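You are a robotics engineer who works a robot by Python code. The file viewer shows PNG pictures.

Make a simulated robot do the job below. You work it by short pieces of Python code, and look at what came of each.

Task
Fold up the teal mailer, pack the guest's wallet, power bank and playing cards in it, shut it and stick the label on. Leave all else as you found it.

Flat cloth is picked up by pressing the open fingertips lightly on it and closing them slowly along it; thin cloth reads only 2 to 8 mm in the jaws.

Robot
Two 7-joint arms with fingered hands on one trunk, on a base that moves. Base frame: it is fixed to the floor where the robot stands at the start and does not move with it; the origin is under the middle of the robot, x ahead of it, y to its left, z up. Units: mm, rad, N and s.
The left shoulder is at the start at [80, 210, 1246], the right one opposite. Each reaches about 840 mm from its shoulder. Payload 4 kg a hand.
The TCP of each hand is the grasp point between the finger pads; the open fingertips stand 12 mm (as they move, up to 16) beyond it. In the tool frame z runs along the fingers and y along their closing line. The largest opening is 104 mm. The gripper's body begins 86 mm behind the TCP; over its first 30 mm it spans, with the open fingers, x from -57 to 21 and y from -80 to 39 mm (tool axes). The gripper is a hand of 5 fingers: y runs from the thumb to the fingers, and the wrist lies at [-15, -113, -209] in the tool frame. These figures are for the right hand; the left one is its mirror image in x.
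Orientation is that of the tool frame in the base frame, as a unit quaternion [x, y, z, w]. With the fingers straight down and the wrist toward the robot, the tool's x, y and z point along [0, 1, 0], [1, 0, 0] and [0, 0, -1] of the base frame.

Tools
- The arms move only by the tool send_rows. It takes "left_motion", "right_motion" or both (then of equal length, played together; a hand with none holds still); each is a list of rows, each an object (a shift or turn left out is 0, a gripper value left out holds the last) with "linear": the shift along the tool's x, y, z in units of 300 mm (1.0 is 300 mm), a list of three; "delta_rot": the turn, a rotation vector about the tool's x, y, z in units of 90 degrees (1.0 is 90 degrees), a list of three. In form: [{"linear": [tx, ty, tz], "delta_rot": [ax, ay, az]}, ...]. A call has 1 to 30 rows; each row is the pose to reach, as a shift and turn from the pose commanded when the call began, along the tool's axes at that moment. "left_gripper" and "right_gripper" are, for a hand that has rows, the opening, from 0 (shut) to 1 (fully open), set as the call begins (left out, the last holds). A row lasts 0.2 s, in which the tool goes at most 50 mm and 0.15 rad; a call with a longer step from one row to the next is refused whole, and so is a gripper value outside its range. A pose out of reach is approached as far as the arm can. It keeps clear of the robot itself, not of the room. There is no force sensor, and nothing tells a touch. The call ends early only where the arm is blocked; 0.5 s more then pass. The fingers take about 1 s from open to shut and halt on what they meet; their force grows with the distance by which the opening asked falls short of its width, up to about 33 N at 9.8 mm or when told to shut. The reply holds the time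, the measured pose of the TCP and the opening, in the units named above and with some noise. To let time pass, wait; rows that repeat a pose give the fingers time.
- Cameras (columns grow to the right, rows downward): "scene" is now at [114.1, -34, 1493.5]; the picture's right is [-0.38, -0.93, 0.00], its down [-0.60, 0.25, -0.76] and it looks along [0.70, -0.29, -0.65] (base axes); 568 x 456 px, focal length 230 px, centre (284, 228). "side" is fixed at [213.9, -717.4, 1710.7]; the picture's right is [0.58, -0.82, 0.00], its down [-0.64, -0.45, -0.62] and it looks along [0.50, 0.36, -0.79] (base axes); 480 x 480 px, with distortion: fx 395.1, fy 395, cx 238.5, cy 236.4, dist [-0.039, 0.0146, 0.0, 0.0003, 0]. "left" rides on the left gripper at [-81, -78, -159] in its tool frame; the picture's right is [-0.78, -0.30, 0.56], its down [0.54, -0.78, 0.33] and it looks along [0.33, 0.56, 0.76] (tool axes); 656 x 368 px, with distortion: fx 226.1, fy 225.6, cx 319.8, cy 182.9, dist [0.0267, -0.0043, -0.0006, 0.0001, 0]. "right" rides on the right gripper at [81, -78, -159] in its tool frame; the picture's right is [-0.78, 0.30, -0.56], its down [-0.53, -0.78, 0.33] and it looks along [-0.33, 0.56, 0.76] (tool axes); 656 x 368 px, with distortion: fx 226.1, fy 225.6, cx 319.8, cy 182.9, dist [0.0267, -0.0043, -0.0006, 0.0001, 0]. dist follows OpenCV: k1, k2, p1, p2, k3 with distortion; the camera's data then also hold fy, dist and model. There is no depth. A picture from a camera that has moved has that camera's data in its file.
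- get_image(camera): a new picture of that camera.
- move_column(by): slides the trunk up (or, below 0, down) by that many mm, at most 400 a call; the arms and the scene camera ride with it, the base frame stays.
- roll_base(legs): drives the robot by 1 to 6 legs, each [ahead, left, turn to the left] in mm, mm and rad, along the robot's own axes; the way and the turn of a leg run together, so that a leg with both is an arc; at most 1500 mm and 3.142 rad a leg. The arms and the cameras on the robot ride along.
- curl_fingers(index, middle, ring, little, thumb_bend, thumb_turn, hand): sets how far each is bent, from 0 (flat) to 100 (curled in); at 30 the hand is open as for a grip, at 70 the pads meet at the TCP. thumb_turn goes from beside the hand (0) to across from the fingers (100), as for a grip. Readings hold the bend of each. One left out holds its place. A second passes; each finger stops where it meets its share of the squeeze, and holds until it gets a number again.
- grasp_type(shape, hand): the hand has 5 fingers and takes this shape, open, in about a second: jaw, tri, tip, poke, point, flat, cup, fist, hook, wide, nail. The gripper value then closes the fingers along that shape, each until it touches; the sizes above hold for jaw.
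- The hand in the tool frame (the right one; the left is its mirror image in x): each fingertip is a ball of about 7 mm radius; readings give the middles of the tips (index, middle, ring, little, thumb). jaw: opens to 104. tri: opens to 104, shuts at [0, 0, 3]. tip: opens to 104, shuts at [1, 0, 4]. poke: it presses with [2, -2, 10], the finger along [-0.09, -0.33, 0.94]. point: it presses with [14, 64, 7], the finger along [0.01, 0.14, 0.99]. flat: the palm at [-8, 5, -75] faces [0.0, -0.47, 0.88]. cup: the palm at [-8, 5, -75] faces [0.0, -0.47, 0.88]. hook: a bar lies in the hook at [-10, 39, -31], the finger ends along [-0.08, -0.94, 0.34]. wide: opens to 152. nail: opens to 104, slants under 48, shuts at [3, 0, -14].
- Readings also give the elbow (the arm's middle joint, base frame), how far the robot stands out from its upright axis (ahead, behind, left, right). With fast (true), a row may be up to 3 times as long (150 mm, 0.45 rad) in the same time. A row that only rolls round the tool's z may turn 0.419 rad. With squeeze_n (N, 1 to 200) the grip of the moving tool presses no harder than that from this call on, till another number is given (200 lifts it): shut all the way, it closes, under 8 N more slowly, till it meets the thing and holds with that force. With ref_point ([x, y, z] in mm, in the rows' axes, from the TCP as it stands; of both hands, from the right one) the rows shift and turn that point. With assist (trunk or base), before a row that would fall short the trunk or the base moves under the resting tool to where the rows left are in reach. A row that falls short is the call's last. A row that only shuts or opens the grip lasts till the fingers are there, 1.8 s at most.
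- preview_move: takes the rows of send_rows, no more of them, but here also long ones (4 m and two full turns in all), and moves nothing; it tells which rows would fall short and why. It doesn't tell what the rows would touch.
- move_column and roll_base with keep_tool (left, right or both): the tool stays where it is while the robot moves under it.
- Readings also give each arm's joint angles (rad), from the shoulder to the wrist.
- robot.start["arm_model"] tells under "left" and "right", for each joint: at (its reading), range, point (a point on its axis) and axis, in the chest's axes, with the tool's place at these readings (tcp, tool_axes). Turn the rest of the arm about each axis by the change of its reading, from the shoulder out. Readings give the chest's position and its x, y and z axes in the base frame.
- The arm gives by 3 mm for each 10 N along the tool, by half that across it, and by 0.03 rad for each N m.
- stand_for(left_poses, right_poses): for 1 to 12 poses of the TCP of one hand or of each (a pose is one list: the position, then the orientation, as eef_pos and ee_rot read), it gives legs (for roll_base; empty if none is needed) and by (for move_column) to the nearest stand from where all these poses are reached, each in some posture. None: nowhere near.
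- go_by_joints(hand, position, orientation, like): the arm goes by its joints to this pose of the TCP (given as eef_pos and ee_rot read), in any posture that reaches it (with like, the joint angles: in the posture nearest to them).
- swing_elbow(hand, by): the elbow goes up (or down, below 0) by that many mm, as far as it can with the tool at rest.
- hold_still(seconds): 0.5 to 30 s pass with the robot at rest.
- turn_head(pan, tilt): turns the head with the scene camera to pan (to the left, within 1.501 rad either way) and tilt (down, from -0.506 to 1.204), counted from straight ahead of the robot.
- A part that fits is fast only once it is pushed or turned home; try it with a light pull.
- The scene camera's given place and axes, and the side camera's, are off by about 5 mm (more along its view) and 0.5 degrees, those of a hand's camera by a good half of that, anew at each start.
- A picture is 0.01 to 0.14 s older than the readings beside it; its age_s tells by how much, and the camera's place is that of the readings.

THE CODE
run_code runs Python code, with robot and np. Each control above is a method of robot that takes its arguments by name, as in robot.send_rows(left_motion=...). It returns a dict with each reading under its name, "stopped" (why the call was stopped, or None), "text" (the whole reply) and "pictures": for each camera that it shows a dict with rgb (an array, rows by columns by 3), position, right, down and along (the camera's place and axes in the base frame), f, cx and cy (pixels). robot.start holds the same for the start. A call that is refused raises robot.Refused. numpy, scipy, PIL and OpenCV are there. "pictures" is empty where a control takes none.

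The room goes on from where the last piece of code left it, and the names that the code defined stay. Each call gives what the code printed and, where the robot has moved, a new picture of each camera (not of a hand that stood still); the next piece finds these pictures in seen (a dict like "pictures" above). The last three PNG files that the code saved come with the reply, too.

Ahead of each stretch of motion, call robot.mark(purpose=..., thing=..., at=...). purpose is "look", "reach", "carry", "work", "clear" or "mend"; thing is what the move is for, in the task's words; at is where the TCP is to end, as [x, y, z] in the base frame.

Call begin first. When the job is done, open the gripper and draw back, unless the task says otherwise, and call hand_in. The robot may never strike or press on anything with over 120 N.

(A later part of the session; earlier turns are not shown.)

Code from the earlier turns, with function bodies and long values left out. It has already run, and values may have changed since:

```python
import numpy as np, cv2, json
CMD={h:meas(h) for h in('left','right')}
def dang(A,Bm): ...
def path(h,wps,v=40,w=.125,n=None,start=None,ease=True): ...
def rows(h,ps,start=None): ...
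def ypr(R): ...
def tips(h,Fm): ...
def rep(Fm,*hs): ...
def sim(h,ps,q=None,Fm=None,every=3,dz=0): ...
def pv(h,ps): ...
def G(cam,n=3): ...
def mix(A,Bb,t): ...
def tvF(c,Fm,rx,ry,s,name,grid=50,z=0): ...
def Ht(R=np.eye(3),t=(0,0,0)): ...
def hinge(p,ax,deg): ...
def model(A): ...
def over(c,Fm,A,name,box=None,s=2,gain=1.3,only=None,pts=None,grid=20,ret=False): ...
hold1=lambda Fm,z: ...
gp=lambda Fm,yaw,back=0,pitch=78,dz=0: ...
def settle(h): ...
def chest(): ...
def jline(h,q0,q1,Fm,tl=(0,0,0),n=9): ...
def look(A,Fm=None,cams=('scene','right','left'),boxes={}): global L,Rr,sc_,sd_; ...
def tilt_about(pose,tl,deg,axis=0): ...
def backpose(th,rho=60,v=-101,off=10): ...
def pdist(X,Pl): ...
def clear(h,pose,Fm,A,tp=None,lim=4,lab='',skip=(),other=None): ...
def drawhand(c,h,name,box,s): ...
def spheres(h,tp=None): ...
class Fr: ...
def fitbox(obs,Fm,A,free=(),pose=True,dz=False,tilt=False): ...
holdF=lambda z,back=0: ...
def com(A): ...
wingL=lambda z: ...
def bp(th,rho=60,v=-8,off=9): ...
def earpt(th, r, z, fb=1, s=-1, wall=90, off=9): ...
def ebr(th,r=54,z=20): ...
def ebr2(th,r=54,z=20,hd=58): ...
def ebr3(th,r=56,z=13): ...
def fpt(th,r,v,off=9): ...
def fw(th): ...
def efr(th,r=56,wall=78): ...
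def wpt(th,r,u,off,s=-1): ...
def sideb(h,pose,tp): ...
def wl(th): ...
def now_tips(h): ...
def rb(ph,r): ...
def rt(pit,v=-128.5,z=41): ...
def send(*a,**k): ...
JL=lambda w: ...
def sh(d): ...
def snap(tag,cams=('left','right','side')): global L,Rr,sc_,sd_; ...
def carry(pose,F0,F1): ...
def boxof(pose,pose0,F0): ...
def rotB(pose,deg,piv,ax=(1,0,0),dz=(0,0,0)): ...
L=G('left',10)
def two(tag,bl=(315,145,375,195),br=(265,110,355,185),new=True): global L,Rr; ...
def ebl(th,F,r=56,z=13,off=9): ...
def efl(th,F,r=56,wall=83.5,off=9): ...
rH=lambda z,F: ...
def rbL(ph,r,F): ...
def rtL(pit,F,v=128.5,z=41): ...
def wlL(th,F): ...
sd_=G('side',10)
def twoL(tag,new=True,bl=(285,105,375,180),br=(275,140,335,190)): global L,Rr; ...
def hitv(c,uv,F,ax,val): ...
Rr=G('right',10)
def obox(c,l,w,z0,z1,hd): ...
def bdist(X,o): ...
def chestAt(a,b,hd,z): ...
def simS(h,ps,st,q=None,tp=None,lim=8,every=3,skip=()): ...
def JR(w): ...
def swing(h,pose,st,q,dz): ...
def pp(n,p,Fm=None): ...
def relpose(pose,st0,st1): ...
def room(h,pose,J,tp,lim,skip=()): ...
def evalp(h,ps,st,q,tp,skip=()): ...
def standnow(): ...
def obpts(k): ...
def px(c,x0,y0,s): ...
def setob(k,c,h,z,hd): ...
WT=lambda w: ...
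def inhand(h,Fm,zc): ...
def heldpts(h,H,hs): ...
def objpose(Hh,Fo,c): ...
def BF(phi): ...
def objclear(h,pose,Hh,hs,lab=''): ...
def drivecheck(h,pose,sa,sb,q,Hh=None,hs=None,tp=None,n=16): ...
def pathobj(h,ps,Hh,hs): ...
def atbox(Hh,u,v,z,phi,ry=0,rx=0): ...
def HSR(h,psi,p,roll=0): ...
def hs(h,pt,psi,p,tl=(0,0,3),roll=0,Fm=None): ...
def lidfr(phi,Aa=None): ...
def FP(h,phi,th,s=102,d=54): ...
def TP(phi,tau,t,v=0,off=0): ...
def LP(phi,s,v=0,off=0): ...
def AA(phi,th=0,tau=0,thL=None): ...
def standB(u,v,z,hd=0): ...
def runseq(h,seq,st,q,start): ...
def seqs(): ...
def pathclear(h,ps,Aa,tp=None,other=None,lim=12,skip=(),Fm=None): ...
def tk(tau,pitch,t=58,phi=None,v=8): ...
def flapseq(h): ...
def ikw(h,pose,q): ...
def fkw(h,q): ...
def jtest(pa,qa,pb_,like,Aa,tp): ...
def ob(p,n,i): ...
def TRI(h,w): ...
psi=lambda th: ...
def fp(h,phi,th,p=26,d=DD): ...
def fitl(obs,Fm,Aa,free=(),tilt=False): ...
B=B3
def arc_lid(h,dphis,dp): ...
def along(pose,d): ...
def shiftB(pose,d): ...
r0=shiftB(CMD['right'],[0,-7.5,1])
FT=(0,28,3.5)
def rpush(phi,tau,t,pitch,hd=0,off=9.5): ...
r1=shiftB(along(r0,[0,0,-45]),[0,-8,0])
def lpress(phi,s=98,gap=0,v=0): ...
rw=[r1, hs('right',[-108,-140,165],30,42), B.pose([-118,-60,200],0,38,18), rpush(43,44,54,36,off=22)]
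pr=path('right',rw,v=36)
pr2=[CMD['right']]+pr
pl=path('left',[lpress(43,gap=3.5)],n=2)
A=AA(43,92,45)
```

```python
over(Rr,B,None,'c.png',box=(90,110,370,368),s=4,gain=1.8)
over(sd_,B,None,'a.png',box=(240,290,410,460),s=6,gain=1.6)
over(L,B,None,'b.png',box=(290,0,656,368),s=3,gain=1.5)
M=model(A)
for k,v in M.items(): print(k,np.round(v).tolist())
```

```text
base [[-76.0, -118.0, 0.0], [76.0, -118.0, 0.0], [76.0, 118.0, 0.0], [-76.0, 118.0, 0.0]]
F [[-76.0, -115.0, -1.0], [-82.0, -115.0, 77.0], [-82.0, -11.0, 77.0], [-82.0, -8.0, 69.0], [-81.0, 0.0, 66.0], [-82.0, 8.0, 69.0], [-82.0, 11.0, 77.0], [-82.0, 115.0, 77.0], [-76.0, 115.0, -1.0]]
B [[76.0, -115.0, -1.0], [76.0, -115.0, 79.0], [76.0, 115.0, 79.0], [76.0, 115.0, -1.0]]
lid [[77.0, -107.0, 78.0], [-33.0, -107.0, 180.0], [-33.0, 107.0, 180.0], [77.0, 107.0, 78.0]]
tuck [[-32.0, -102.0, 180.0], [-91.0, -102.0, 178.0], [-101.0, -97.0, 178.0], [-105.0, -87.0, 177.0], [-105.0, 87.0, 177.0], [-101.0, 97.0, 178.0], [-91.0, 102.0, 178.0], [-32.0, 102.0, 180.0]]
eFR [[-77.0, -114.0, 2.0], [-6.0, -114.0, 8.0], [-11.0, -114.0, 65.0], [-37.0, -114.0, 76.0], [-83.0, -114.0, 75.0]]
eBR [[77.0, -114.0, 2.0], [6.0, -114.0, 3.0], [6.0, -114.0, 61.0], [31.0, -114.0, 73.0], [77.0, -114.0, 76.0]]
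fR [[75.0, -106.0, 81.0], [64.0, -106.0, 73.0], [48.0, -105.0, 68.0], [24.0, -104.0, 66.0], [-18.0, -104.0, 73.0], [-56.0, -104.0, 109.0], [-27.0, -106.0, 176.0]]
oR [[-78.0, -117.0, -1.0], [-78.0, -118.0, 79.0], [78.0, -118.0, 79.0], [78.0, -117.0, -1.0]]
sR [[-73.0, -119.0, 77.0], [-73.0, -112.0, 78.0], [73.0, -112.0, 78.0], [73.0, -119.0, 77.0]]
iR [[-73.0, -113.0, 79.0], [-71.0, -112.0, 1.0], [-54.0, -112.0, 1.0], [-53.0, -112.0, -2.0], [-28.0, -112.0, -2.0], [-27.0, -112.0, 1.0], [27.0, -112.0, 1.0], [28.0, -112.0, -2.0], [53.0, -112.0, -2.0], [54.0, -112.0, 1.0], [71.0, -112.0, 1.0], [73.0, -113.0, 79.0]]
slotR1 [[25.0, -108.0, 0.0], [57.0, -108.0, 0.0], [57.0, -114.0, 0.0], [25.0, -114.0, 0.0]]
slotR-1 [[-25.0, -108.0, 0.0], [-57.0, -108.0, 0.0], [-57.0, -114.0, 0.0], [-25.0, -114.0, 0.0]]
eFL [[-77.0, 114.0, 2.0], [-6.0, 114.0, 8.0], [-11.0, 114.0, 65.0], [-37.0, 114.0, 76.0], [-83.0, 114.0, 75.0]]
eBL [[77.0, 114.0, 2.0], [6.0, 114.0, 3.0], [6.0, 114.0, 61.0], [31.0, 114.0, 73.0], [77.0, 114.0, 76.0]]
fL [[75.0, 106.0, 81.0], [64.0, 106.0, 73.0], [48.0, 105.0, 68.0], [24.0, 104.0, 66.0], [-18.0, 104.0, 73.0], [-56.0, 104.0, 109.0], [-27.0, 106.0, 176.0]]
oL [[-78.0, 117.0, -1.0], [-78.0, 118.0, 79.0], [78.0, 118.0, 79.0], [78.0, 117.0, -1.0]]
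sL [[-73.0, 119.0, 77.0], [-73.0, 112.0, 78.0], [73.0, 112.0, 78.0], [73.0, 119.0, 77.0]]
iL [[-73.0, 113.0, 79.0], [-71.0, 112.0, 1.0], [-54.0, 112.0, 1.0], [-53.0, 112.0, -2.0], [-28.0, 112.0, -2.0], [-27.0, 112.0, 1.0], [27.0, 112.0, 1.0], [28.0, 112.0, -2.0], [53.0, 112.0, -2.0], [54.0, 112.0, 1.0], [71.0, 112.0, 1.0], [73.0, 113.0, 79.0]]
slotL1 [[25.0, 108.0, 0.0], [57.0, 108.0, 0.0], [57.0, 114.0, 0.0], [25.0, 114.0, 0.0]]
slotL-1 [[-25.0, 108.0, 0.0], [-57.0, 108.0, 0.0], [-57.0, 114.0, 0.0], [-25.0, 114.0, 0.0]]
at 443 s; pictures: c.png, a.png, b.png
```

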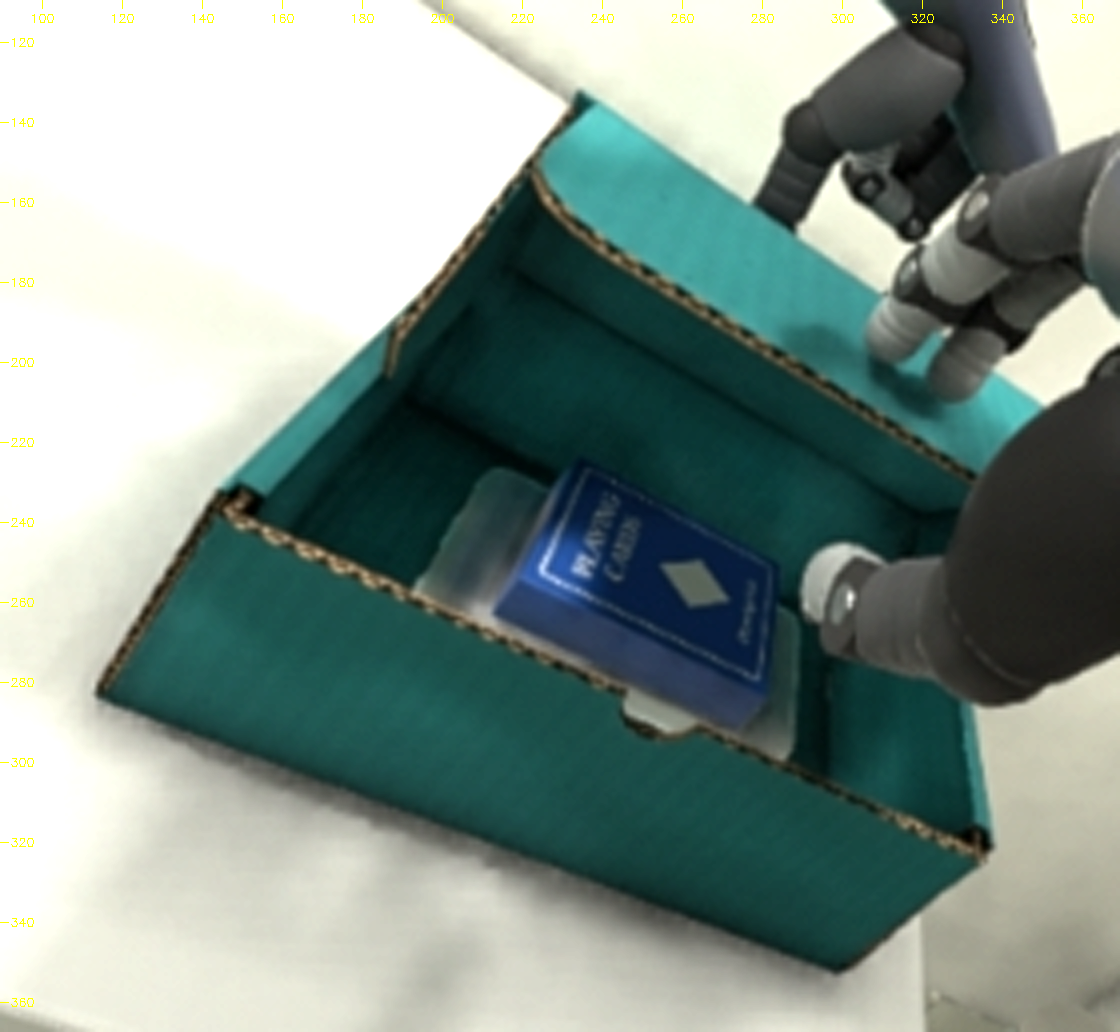

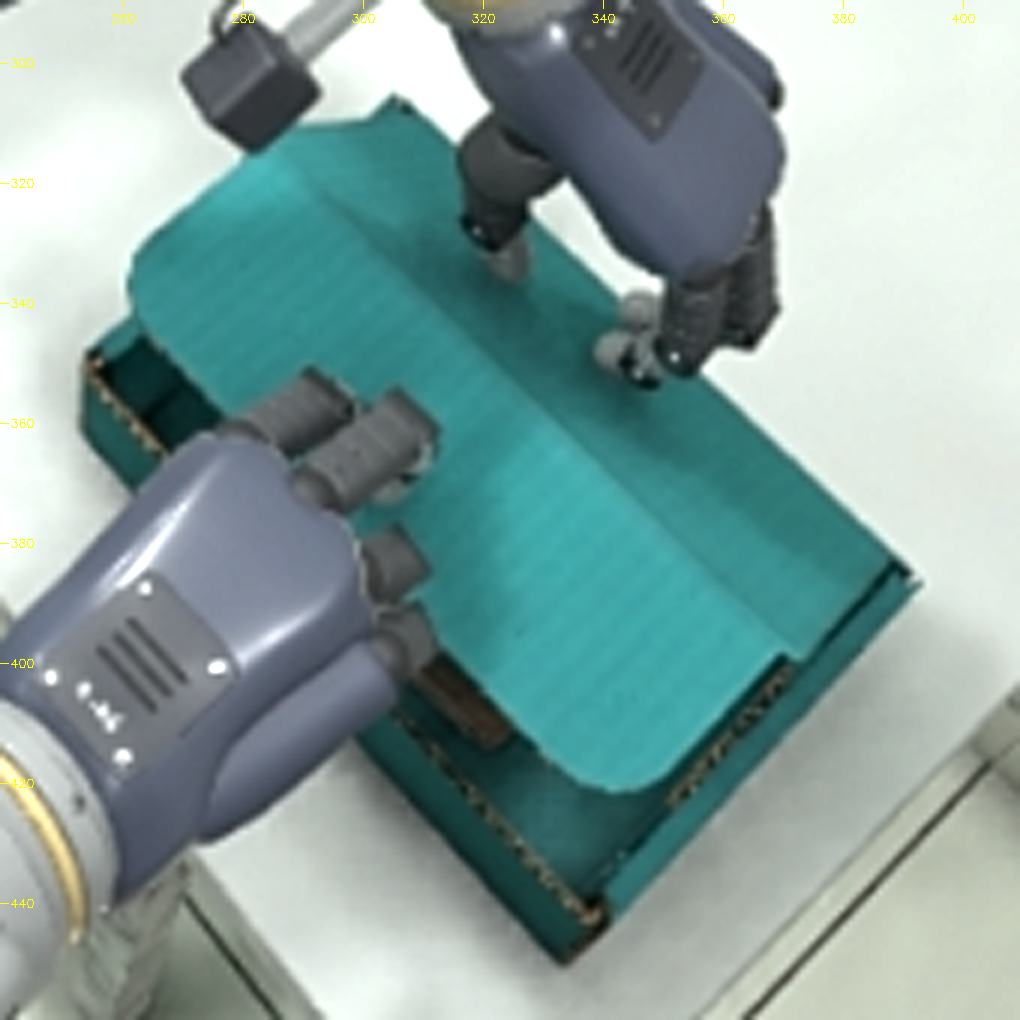

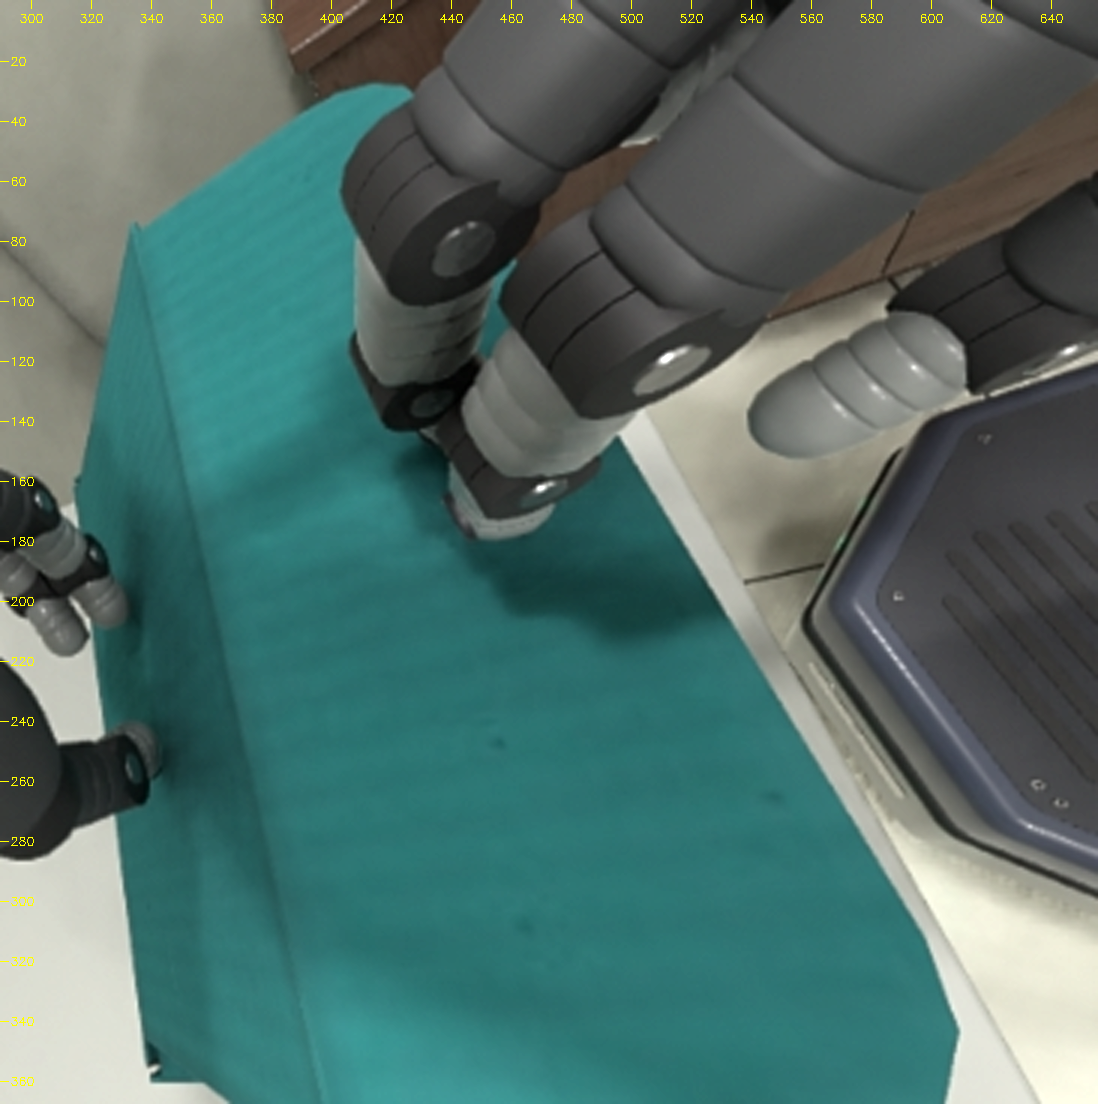

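```python
pr_=px(Rr,90,110,4);ps_=px(sd_,240,290,6);pl_=px(L,290,0,3)
obs=[(pr_(100,692),[(-78,115,-2)]),(pr_(840,970),[(-78,-115,-2)]),(pr_(224,506),('F',7)),(pr_(982,853),('F',1)),(pr_(655,736),('F',4)),
(pr_(582,97),('lid',2)),(pr_(700,297),('tuck',3,4)),(pr_(900,425),('tuck',3,4)),
(ps_(918,583),[(78,-120,79)]),(ps_(396,97),[(78,120,79)]),(ps_(797,655),('lid',1)),(ps_(563,965),[(-78,-116,-2)]),(ps_(400,270),('lid',1,2)),(ps_(650,512),('lid',1,2)),
(pl_(135,226),('lid',1)),(pl_(700,570),('tuck',3,4)),(pl_(900,900),('tuck',3,4))]
B2,A2=fitl(obs,B,A,free=['lid','tuck','F'])
B3,A3=fitl(obs[:8],B,A,free=['lid','tuck','F'])
B4,A4=fitl(obs[8:14],B,A,free=['lid'])
for F_ in (B2,B3,B4):
    H,e,n=lidfr(0); t=tips('left',F_); print(t[[0,4]].round(1), [np.degrees(np.arctan2(x[2]-H[2],H[0]-x[0])-np.arcsin(9.2/np.hypot(x[2]-H[2],H[0]-x[0]))).round(1) for x in t[[0,4]]], tips('right',F_)[:2].round(1))
over(Rr,B2,A2,'c.png',box=(90,110,370,368),s=4,gain=1.8)
over(sd_,B2,A2,'a.png',box=(240,290,410,460),s=6,gain=1.6)
over(L,B2,A2,'b.png',box=(290,0,656,368),s=3,gain=1.5)
```

```text
Fr(145.2,160.8,2.3,z-0.0,rx-0.0,ry0.0) {'lid': 42.6, 'tuck': 45.8, 'F': 84.3} phi 47.9 res [2.2, 1.9, -2.0, -0.2, 0.5, 1.1, 0.5, 0.6, -2.9, -2.3, 0.4, -1.8, 0.3, 0.0, 2.0, -1.4, 0.8, -2.2, 0.4, 0.2, -0.7, -1.7, -0.3, -0.1, 0.1, -1.6, 0.5, 0.7]
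Fr(145.0,160.6,2.2,z0.0,rx-0.0,ry0.0) {'lid': 43.4, 'tuck': 43.3, 'F': 84.5} phi 47.2 res [2.2, 2.0, -1.9, 0.1, 0.7, 1.1, 0.5, 0.7, -2.9, -2.2, -0.5, -0.4, 0.1, -0.1]
Fr(141.2,159.9,2.7,z-0.0,rx-0.0,ry0.0) {'lid': 41.4} phi 49.2 res [1.1, -0.3, -0.7, -0.9, 0.8, 0.5, -1.3, -0.0, 0.2, 0.0]
[[ 22.6 -12.5 153.7]
 [ 22.1  31.4 155. ]] [np.float64(48.1), np.float64(48.4)] [[-78.2  18.1 203.3]
 [-77.9   0.7 204.6]]
[[ 22.9 -12.4 153.7]
 [ 22.4  31.6 154.9]] [np.float64(48.2), np.float64(48.5)] [[-77.9  18.2 203.3]
 [-77.6   0.8 204.6]]
[[ 26.6 -12.1 153.7]
 [ 26.5  31.9 155. ]] [np.float64(50.0), np.float64(50.5)] [[-73.9  19.3 203.3]
 [-73.7   1.9 204.6]]
at 443 s; pictures: c.png, a.png, b.png
```

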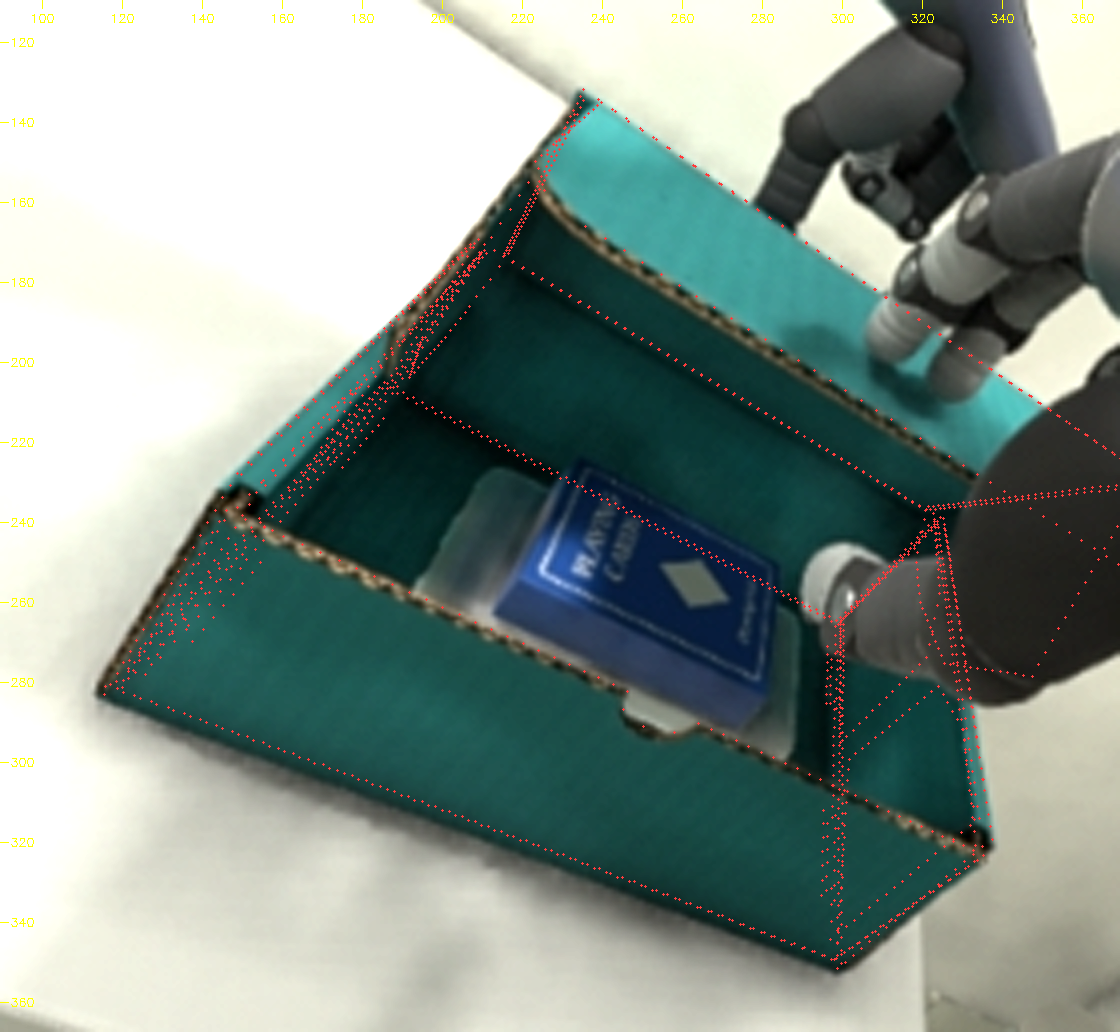

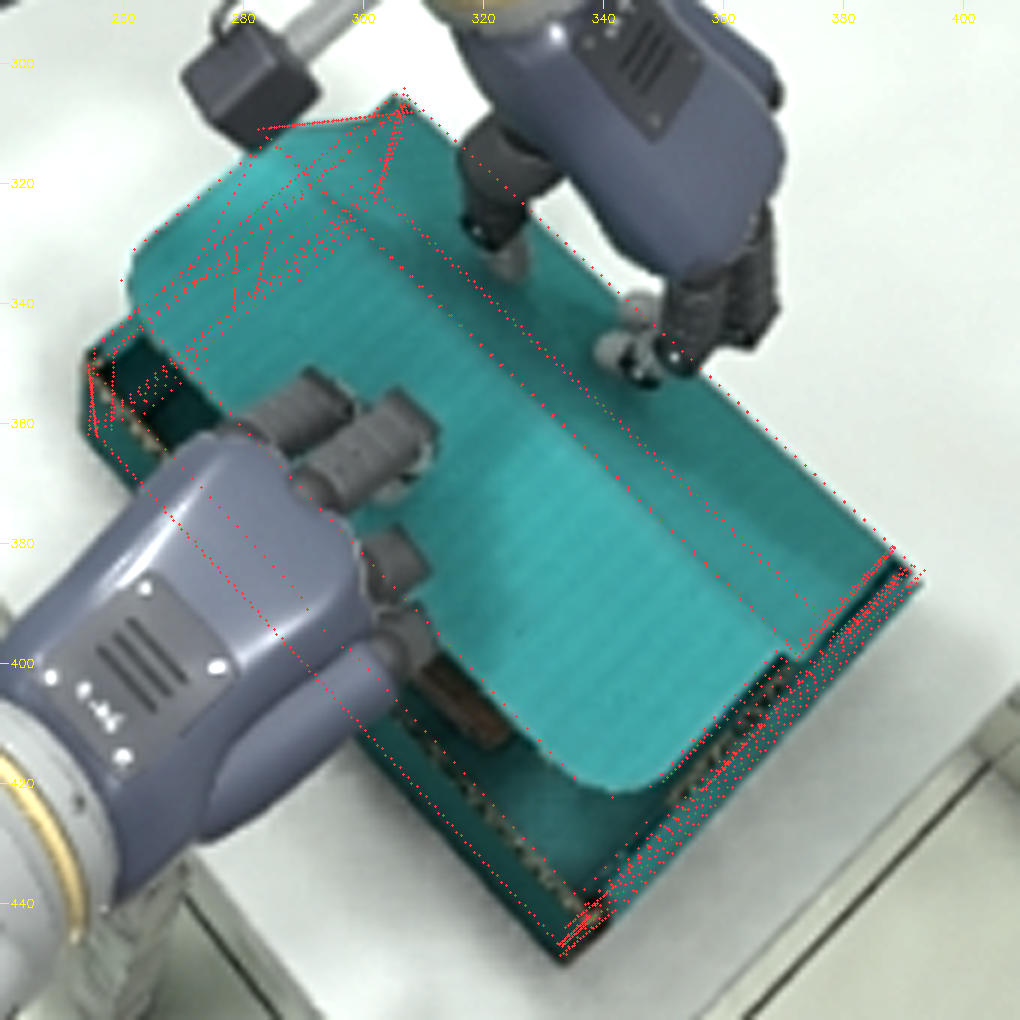

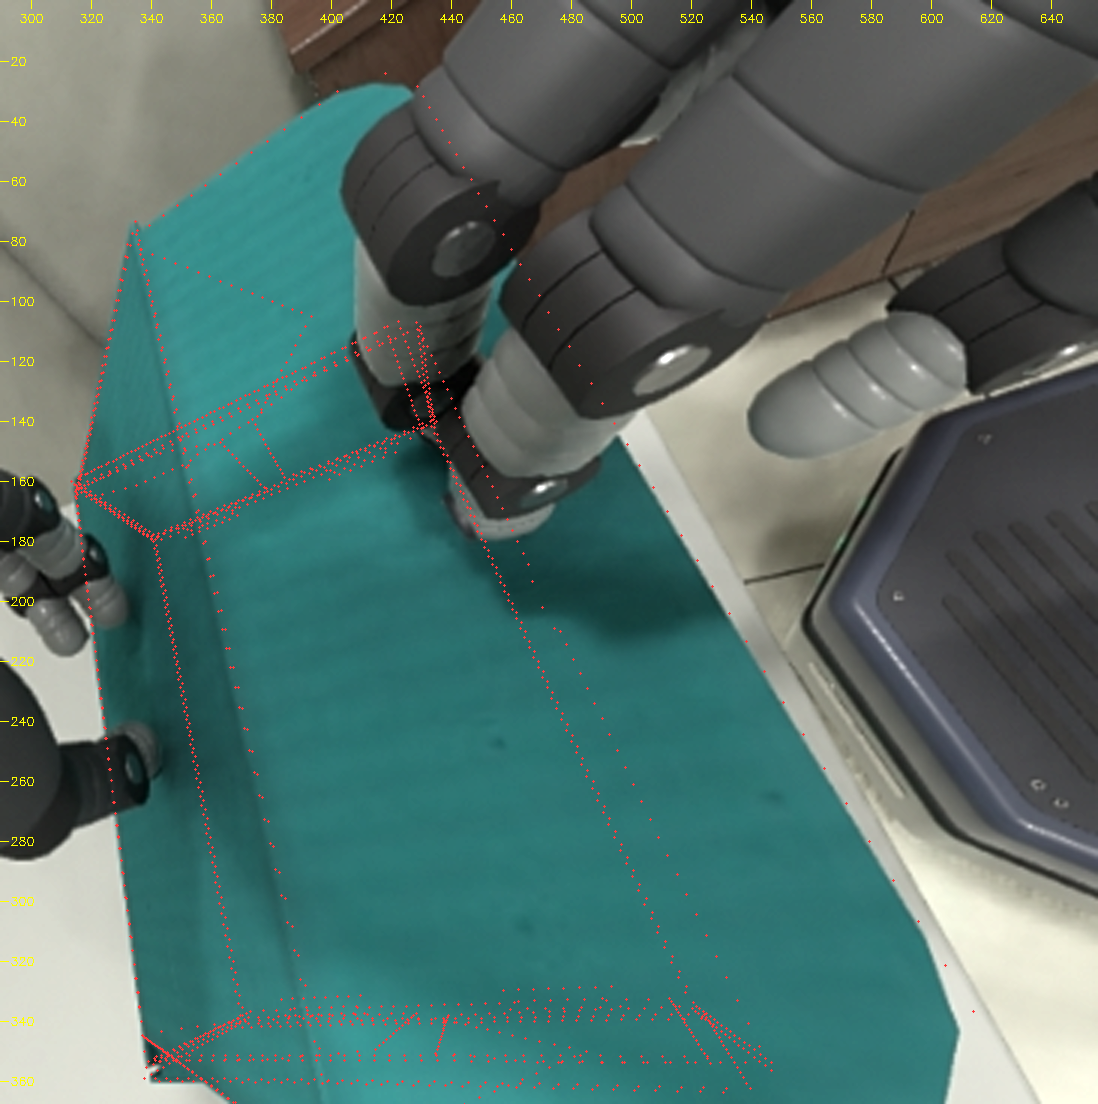

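```python
B=B2;A=AA(48,92,45.5)
def rpush(phi,tau,t,pitch,hd=0,off=9.5,v=5): return B.pose(TP(phi,tau,t,v,off),hd,pitch,tl=FT)
print(B.l(CMD['left'][0]),B.l(lpress(48,s=92,v=8.5)[0]),ypr(B.R.T@CMD['left'][1]))
sched=[(47.5,47,54,37),(46,60,54,42),(44.5,72,54,48),(43,84,53,54),(41,96,52,59),(39,106,51,62)]
def interp_sched(s,k=2):
    s=np.array(s,float);x=np.arange(0,len(s)-1+1e-6,1/k);return np.array([np.interp(x,np.arange(len(s)),s[:,j]) for j in range(s.shape[1])]).T
S_=interp_sched(sched,2)
pr=[rpush(*s) for s in S_];pl=[lpress(s[0],s=92,v=8.5) for s in S_]
As=[AA(s[0],92,s[1]) for s in S_]
print(pathclear('right',pr,As,TRI('right',42),other=(pl,TRI('left',28)),lim=8))
print(pathclear('left',pl,As,TRI('left',28),lim=8))
prev=CMD['right']
for p,s in zip(pr,S_): print(s,B.l(p[0]).round(1),round(np.linalg.norm(p[0]-prev[0]),1),round(dang(p[1],prev[1]),3),'tuck tip',TP(s[0],s[1],73).round(1));prev=p
simS('right',pr,None,tp=TRI('right',42),skip=('table','box','wallet','cards','pb'))
simS('left',pl,None,tp=TRI('left',28),skip=('table','box','wallet','cards','pb'))
```

```text
[ 26.4  10.5 158.2] [ 26.7   9.4 156.5] [-76.8   0.    0. ]
{'idxD:tuck': (2, 0), 'midD:tuck': (1, 0), 'thD:F': (5, 10)}
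{'idxD:lid': (1, 0), 'thD:lid': (1, 0)}
[47.5 47.  54.  37. ] [-102.1    5.   185.1] 3.9 0.028 tuck tip [-96.8   0.  189.9]
[46.8 53.5 54.  39.5] [-103.8    5.   175.9] 9.4 0.044 tuck tip [-97.7   0.  179.3]
[46. 60. 54. 42.] [-104.5    5.   166.6] 9.3 0.044 tuck tip [-97.4   0.  168.9]
[45.2 66.  54.  45. ] [-104.1    5.   157.6] 9.0 0.052 tuck tip [-96.3   0.  159.3]
[44.5 72.  54.  48. ] [-103.     5.   148.8] 8.9 0.052 tuck tip [-94.1   0.  150.1]
[43.8 78.  53.5 51. ] [-100.7    5.   140.6] 8.6 0.052 tuck tip [-91.1   0.  141.3]
[43. 84. 53. 54.] [-97.6   5.  132.8] 8.4 0.052 tuck tip [-87.2   0.  133.1]
[42.  90.  52.5 56.5] [-94.4   5.  125. ] 8.4 0.044 tuck tip [-82.7   0.  124.8]
[41. 96. 52. 59.] [-90.6   5.  117.7] 8.2 0.044 tuck tip [-77.5   0.  117.3]
[ 40.  101.   51.5  60.5] [-87.4   5.  112. ] 6.6 0.026 tuck tip [-72.7   0.  111.2]
[ 39. 106.  51.  62.] [-83.8   5.  106.8] 6.3 0.026 tuck tip [-67.5   0.  105.9]
0 e0 [0.39, 0.56, -1.69, 1.82, -0.71, -1.48, 1.39] el [-190. -156.  223.] wr [-173.  138.  284.] {}
3 e0 [0.46, 0.53, -1.87, 1.7, -0.93, -1.45, 1.6] el [-199. -163.  220.] wr [-186.  138.  225.] {}
6 e0 [0.43, 0.52, -1.95, 1.5, -1.12, -1.47, 1.82] el [-200. -158.  219.] wr [-188.  138.  164.] {}
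9 e0 [0.35, 0.5, -1.92, 1.31, -1.24, -1.49, 1.98] el [-198. -145.  216.] wr [-180.  138.  116.] {}
10 e0 [0.32, 0.5, -1.91, 1.26, -1.26, -1.5, 2.02] el [-198. -141.  215.] wr [-176.  138.  105.] {}
0 e0 [0.04, 0.99, -0.49, 0.82, 0.98, -1.41, -1.06] el [-123.  368.  297.] wr [157. 285. 365.] {}
3 e0 [0.04, 0.98, -0.5, 0.84, 0.97, -1.41, -1.05] el [-126.  369.  294.] wr [155. 285. 363.] {}
6 e0 [0.04, 0.97, -0.5, 0.85, 0.97, -1.41, -1.05] el [-128.  370.  291.] wr [152. 285. 361.] {}
9 e0 [0.05, 0.95, -0.5, 0.87, 0.97, -1.41, -1.05] el [-131.  370.  288.] wr [148. 285. 358.] {}
10 e0 [0.05, 0.95, -0.5, 0.88, 0.96, -1.41, -1.05] el [-132.  371.  286.] wr [147. 285. 356.] {}
at 443 s; pictures: none, as the robot has not moved
```

```python
robot.mark(purpose='work',thing='fold the front tuck flap of the teal mailer',at=[float(x) for x in pr[-1][0]])
r=send(left=pl,right=pr)
rep(B)
snap('tuck1',['scene','side','left','right'])
A=AA(39,92,106)
over(sd_,B,A,'a.png',box=(240,290,410,460),s=6,gain=1.6)
over(L,B,A,'b.png',s=2,gain=1.5)
over(Rr,B,A,'c.png',s=2,gain=1.7)
```

```text
left tcp [ 16.9  10.4 148.4] ypr [-77.9  -0.1   0.5] dev [1.  1.  1.2] 0.009 w 28.5 [59.0, 60.0, 95.0, 96.0, 59.0, 100.0] 
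   tips [[12.2, -12.0, 144.3], [29.6, -8.8, 144.7], [38.8, 22.0, 204.0], [49.2, 25.8, 209.9], [13.5, 33.0, 145.5]] 
   q [0.052, 0.946, -0.503, 0.885, 0.958, -1.414, -1.042] elbow [-132.2  370.1  287.2]
right tcp [-84.3   6.5 108.5] ypr [ 0.2 62.1 -0.1] dev [-0.5  1.5  1.7] 0.005 w 40.5 [53.0, 55.0, 95.0, 96.0, 55.0, 100.0] 
   tips [[-67.2, 14.8, 132.5], [-67.9, -1.6, 130.7], [-136.6, -19.1, 128.2], [-141.6, -31.2, 130.0], [-95.8, 6.4, 81.4]] 
   q [0.326, 0.492, -1.909, 1.267, -1.269, -1.497, 2.018] elbow [-202.3 -140.4  214.9]
at 446 s; pictures: scene, right, left, side, a.png, b.png, c.png
```

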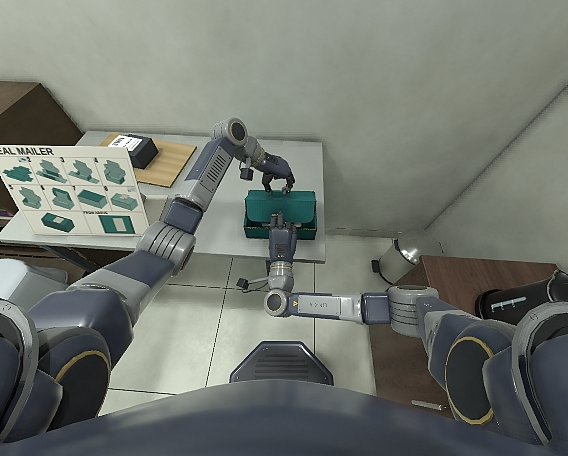

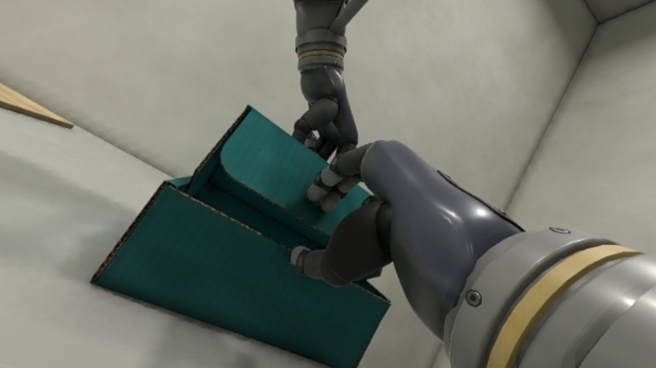

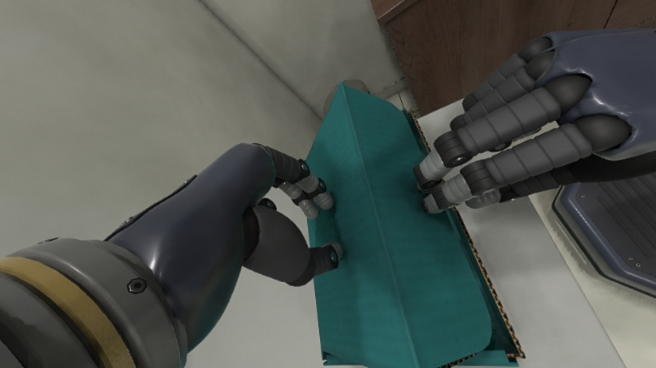

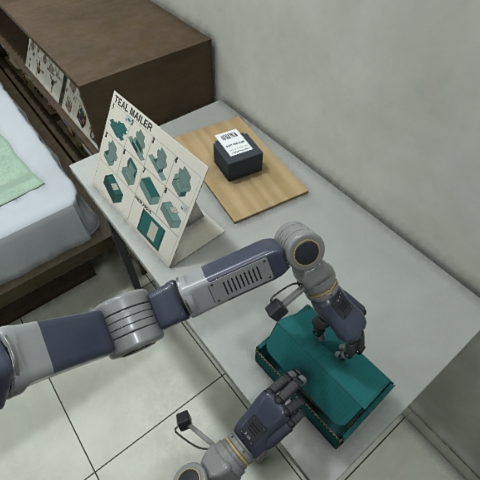

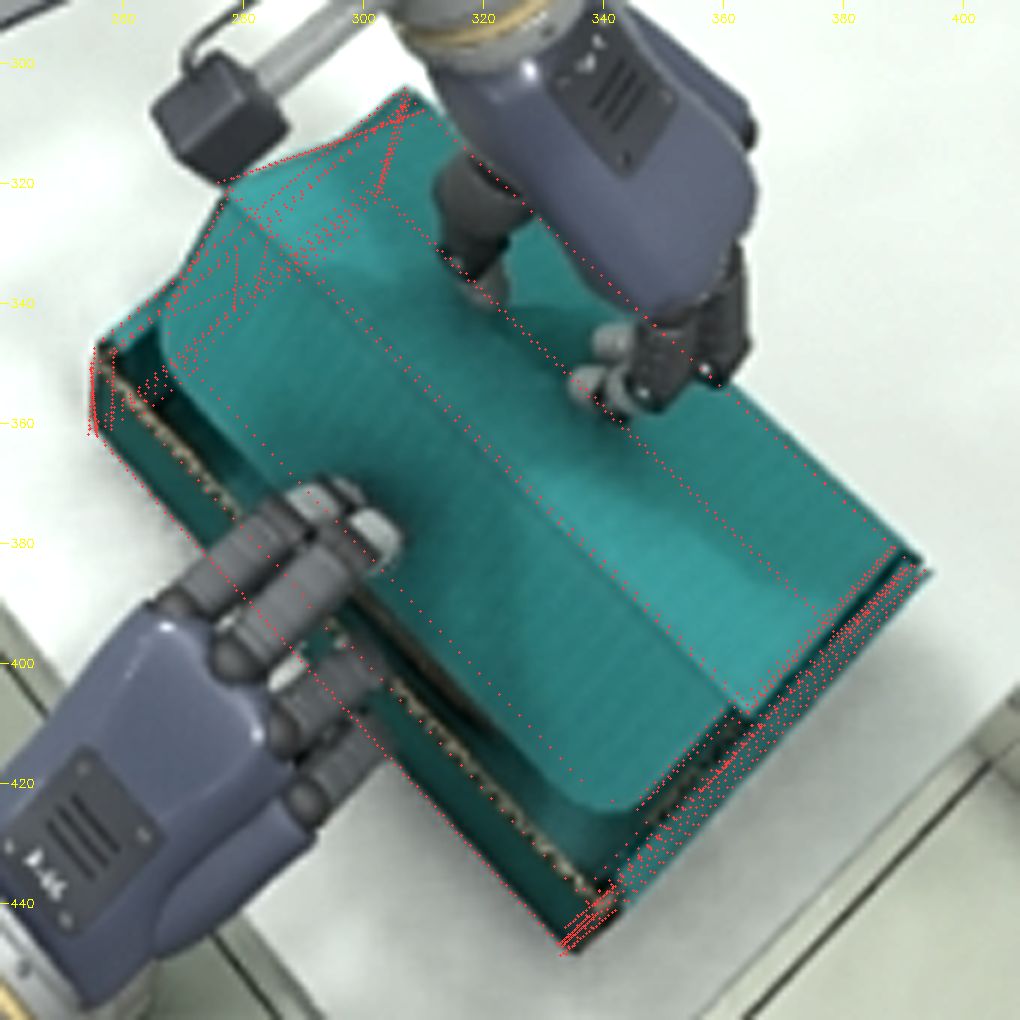

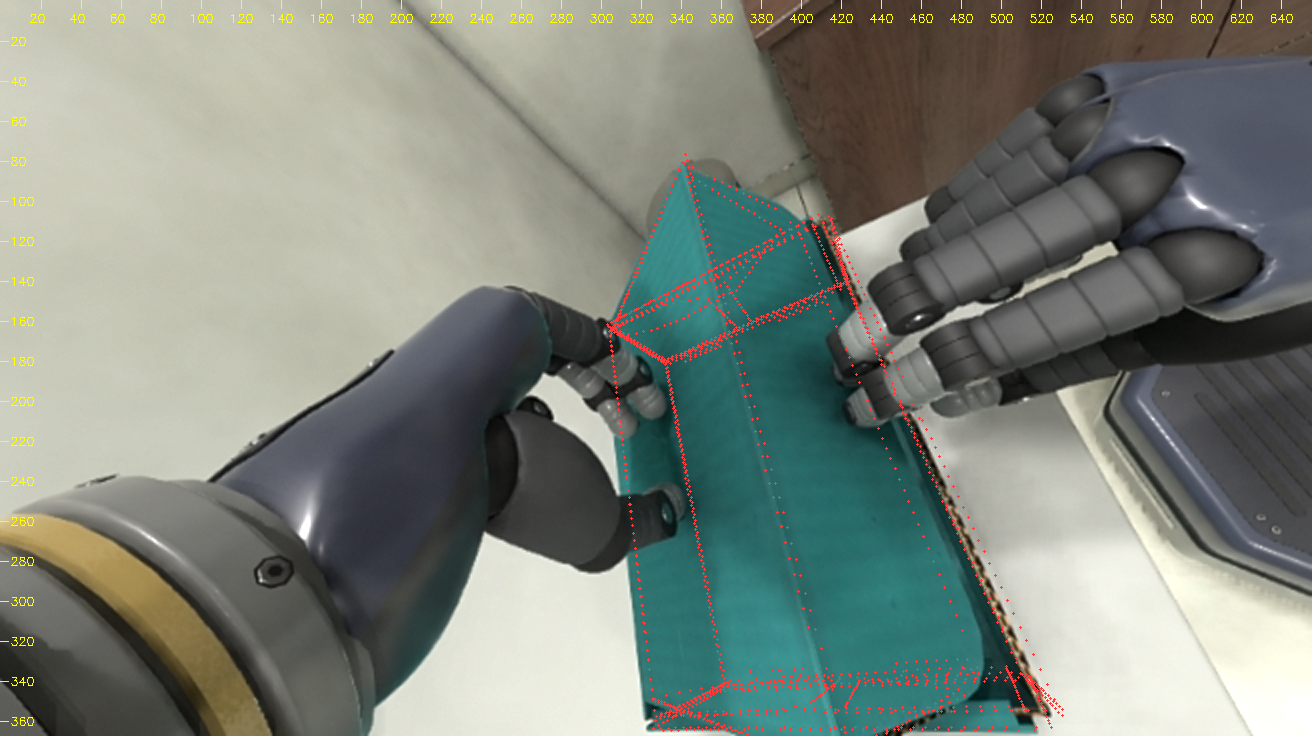

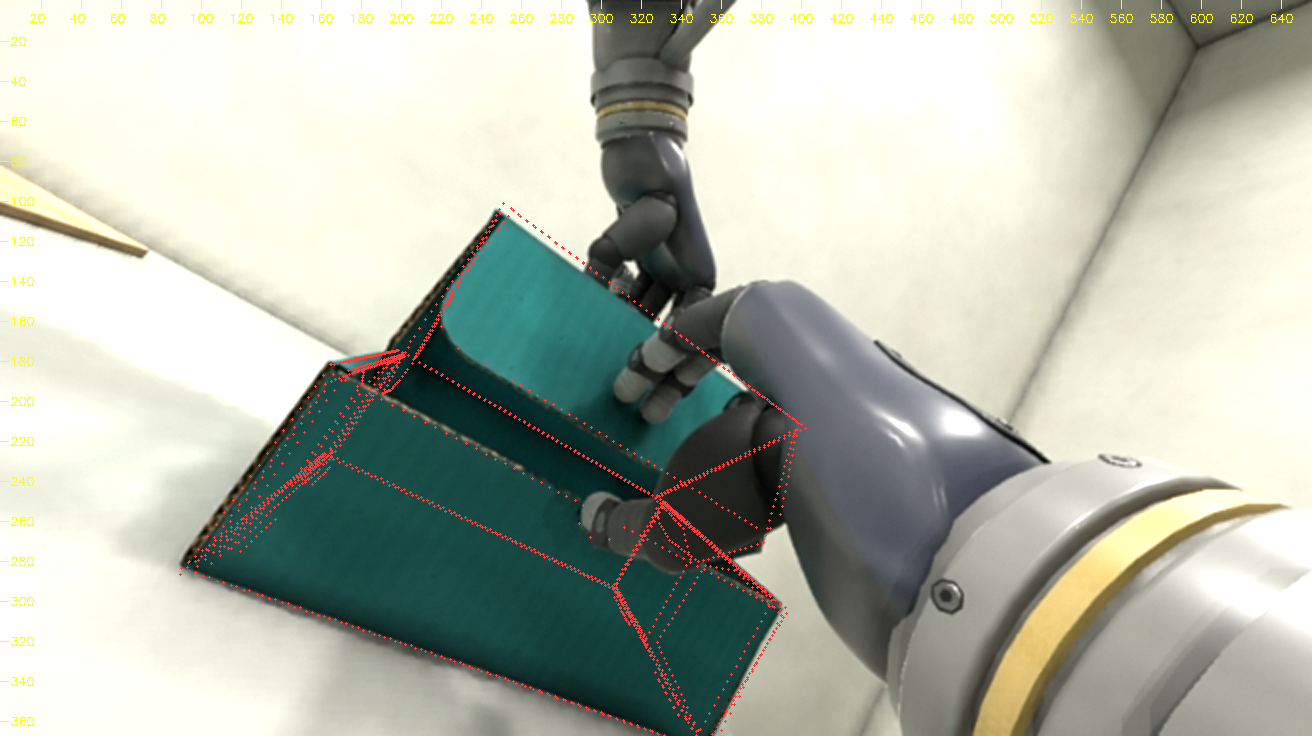

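```python
pr_=px(Rr,0,0,2);ps_=px(sd_,240,290,6);pl_=px(L,0,0,2)
obs=[(pr_(182,565),[(-78,115,-2)]),(pr_(335,366),('F',7)),(pr_(781,605),('F',1)),(pr_(499,211),('lid',2)),(pr_(500,378),('tuck',3,4)),(pr_(620,446),('tuck',3,4)),
(ps_(929,572),[(78,-120,79)]),(ps_(407,87),[(78,120,79)]),(ps_(750,718),('lid',1)),(ps_(574,955),[(-78,-116,-2)]),(ps_(400,370),('lid',1,2)),(ps_(650,618),('lid',1,2)),(ps_(230,445),('tuck',3,4)),(ps_(480,705),('tuck',3,4)),
(pl_(683,162),('lid',1)),(pl_(920,480),('tuck',3,4)),(pl_(960,580),('tuck',3,4)),(pl_(950,500),('F',1,7)),(pl_(1020,652),('F',1,7)),(pl_(1045,714),('F',7))]
B2,A2=fitl(obs,B,A,free=['lid','tuck','F'])
phi=180-A2['B']-A2['lid'];print('tuck tip',TP(phi,A2['tuck'],73))
H,e,n=lidfr(phi);print('left',[( (x-H)@e,-(x-H)@n) for x in tips('left',B2)[[0,4]]])
a=np.radians(A2['tuck']);d=np.cos(a)*e+np.sin(a)*n;m=np.cos(a)*n-np.sin(a)*e
print('right',[((x-H-149.5*e)@d,-(x-H-149.5*e)@m) for x in tips('right',B2)[:2]])
for ph in (33,30,27,24,21,18,15,10,5,0):
    print(ph,[TP(ph,t,73,0,1.5).round(1).tolist() for t in (96,100,104)])
over(L,B2,A2,'b.png',box=(300,60,560,368),s=3,gain=1.6)
```

```text
Fr(148.9,161.6,2.2,z0.0,rx0.0,ry0.0) {'lid': 53.3, 'tuck': 98.4, 'F': 85.5} phi 37.3 res [2.8, 3.6, 0.1, 3.0, -0.7, 1.6, -0.6, -1.1, -1.4, 0.2, 1.0, -1.0, -0.1, -1.7, -1.0, -1.2, -1.6, -1.7, -0.4, -0.1, -1.2, -0.5, 2.5, 0.2, -0.6, 0.5, -1.2, -1.1, 0.7, 2.0]
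tuck tip [-76.9   0.  105.6]
left [(np.float64(94.2483132321448), np.float64(10.322319681184783)), (np.float64(93.98758161693578), np.float64(11.994955622815583))]
right [(np.float64(46.61266341566351), np.float64(7.74653191792255)), (np.float64(48.439779744438205), np.float64(7.4726735377376965))]
33 [[-82.6, 0.0, 96.1], [-78.0, 0.0, 93.8], [-73.3, 0.0, 91.9]]
30 [[-83.3, 0.0, 87.7], [-78.6, 0.0, 85.7], [-73.8, 0.0, 84.0]]
27 [[-83.5, 0.0, 79.3], [-78.7, 0.0, 77.5], [-73.8, 0.0, 76.1]]
24 [[-83.3, 0.0, 70.8], [-78.4, 0.0, 69.3], [-73.5, 0.0, 68.2]]
21 [[-82.7, 0.0, 62.4], [-77.7, 0.0, 61.2], [-72.7, 0.0, 60.3]]
18 [[-81.6, 0.0, 54.1], [-76.6, 0.0, 53.1], [-71.5, 0.0, 52.5]]
15 [[-80.1, 0.0, 45.8], [-75.0, 0.0, 45.1], [-69.9, 0.0, 44.7]]
10 [[-76.6, 0.0, 32.2], [-71.5, 0.0, 32.0], [-66.4, 0.0, 32.0]]
5 [[-71.9, 0.0, 19.0], [-66.8, 0.0, 19.2], [-61.8, 0.0, 19.7]]
0 [[-66.1, 0.0, 6.2], [-61.1, 0.0, 6.8], [-56.1, 0.0, 7.8]]
at 446 s; pictures: b.png
```

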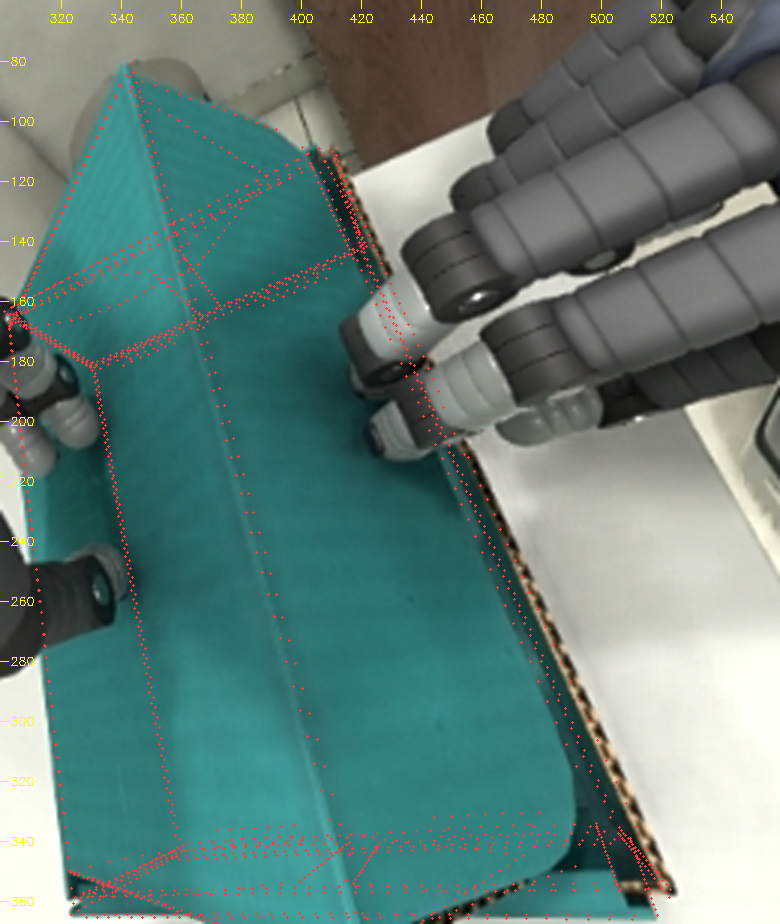

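```python
B=B2;A=A2
def tuckco(P,phi,tau):
    H,e,n=lidfr(phi);a=np.radians(tau);d=np.cos(a)*e+np.sin(a)*n;m=np.cos(a)*n-np.sin(a)*e;x=B.l(P)-H-149.5*e;return x@d,-x@m,x[1]
print(tuckco(CMD['right'][0]+CMD['right'][1]@np.array(FT),37.3,98.4))
H,e,n=lidfr(37.3);x=B.l(CMD['left'][0]+CMD['left'][1]@np.array([-4.3,0,3]))-H;print(x@e,-x@n,x[1])
sched=[(35.5,100,49,62),(33.3,103,48.5,62.5),(31,106,48,63)]
S_=interp_sched(sched,2)
pr=[rpush(*s,off=7,v=4) for s in S_];pl=[lpress(s[0],s=93.5,v=7.7,gap=-1) for s in S_]
As=[AA(s[0],92,s[1]) for s in S_]
print(pathclear('right',pr,As,TRI('right',42),other=(pl,TRI('left',28)),lim=8))
print(pathclear('left',pl,As,TRI('left',28),lim=8))
prev=CMD['right'];pv=CMD['left']
for p,l,s in zip(pr,pl,S_): print(s,B.l(p[0]).round(1),B.l(p[0])-B.l(prev[0]),B.l(l[0])-B.l(pv[0]),'tuck tip',TP(s[0],s[1],73).round(1));prev=p;pv=l
```

```text
(np.float64(49.156754287847576), np.float64(6.759879236808147), np.float64(4.307901235588794))
94.6578249300182 9.849197396377056 7.854125725279533
{'idxD:tuck': (0, 0), 'midD:tuck': (-1, 0), 'thD:F': (7, 4)}
{'idxD:lid': (1, 0), 'thD:lid': (0, 0)}
[ 35.5 100.   49.   62. ] [-88.1   4.  101.5] [-0.5 -0.3 -5.2] [-1.8 -0.2 -4. ] tuck tip [-75.9   0.   99.9]
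[ 34.4 101.5  48.8  62.2] [-87.7   4.   98.1] [ 0.5 -0.  -3.4] [-1.1 -0.  -1.3] tuck tip [-74.5   0.   96.2]
[ 33.3 103.   48.5  62.5] [-87.1   4.   94.8] [ 0.5  0.  -3.3] [-1.1 -0.  -1.4] tuck tip [-73.    0.   92.6]
[ 32.1 104.5  48.2  62.8] [-86.6   4.   91.4] [ 0.6 -0.  -3.4] [-1.1  0.  -1.5] tuck tip [-71.5   0.   89. ]
[ 31. 106.  48.  63.] [-85.9   4.   88.1] [ 0.6  0.  -3.3] [-1.1  0.  -1.5] tuck tip [-69.8   0.   85.5]
at 446 s; pictures: none, as the robot has not moved
```

```python
robot.mark(purpose='work',thing='guide the tuck flap into the teal mailer',at=[float(x) for x in pr[-1][0]])
r=send(left=pl,right=pr)
rep(B)
snap('tuck2',['scene','side','left','right'])
A=AA(31,92,106)
over(sd_,B,A,'a.png',box=(240,290,410,460),s=6,gain=1.6)
over(L,B,A,'b.png',box=(300,60,560,368),s=3,gain=1.6)
over(Rr,B,A,'c.png',s=2,gain=1.7)
```

```text
left tcp [  7.2   9.3 137.5] ypr [-77.8  -0.1   0.5] dev [ 1.4  0.8 -0.1] 0.009 w 27.9 [59.0, 60.0, 95.0, 96.0, 60.0, 100.0] 
   tips [[2.5, -13.1, 133.4], [19.9, -9.9, 133.8], [29.1, 20.9, 193.1], [39.4, 24.8, 199.0], [3.4, 29.6, 135.0]] 
   q [0.059, 0.913, -0.506, 0.916, 0.949, -1.405, -1.042] elbow [-142.   368.9  278.5]
right tcp [-87.5   5.8  88.7] ypr [-0.  63.  -0.2] dev [-1.6  1.8  0.6] 0.003 w 41.2 [55.0, 53.0, 95.0, 96.0, 55.0, 100.0] 
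   tips [[-71.5, 13.5, 111.1], [-71.7, -2.4, 111.6], [-140.2, -19.5, 107.6], [-145.3, -31.6, 109.3], [-98.6, 5.7, 61.4]] 
   q [0.264, 0.471, -1.871, 1.162, -1.29, -1.51, 2.089] elbow [-201.5 -130.3  212.2]
at 447 s; pictures: scene, right, left, side, a.png, b.png, c.png
```

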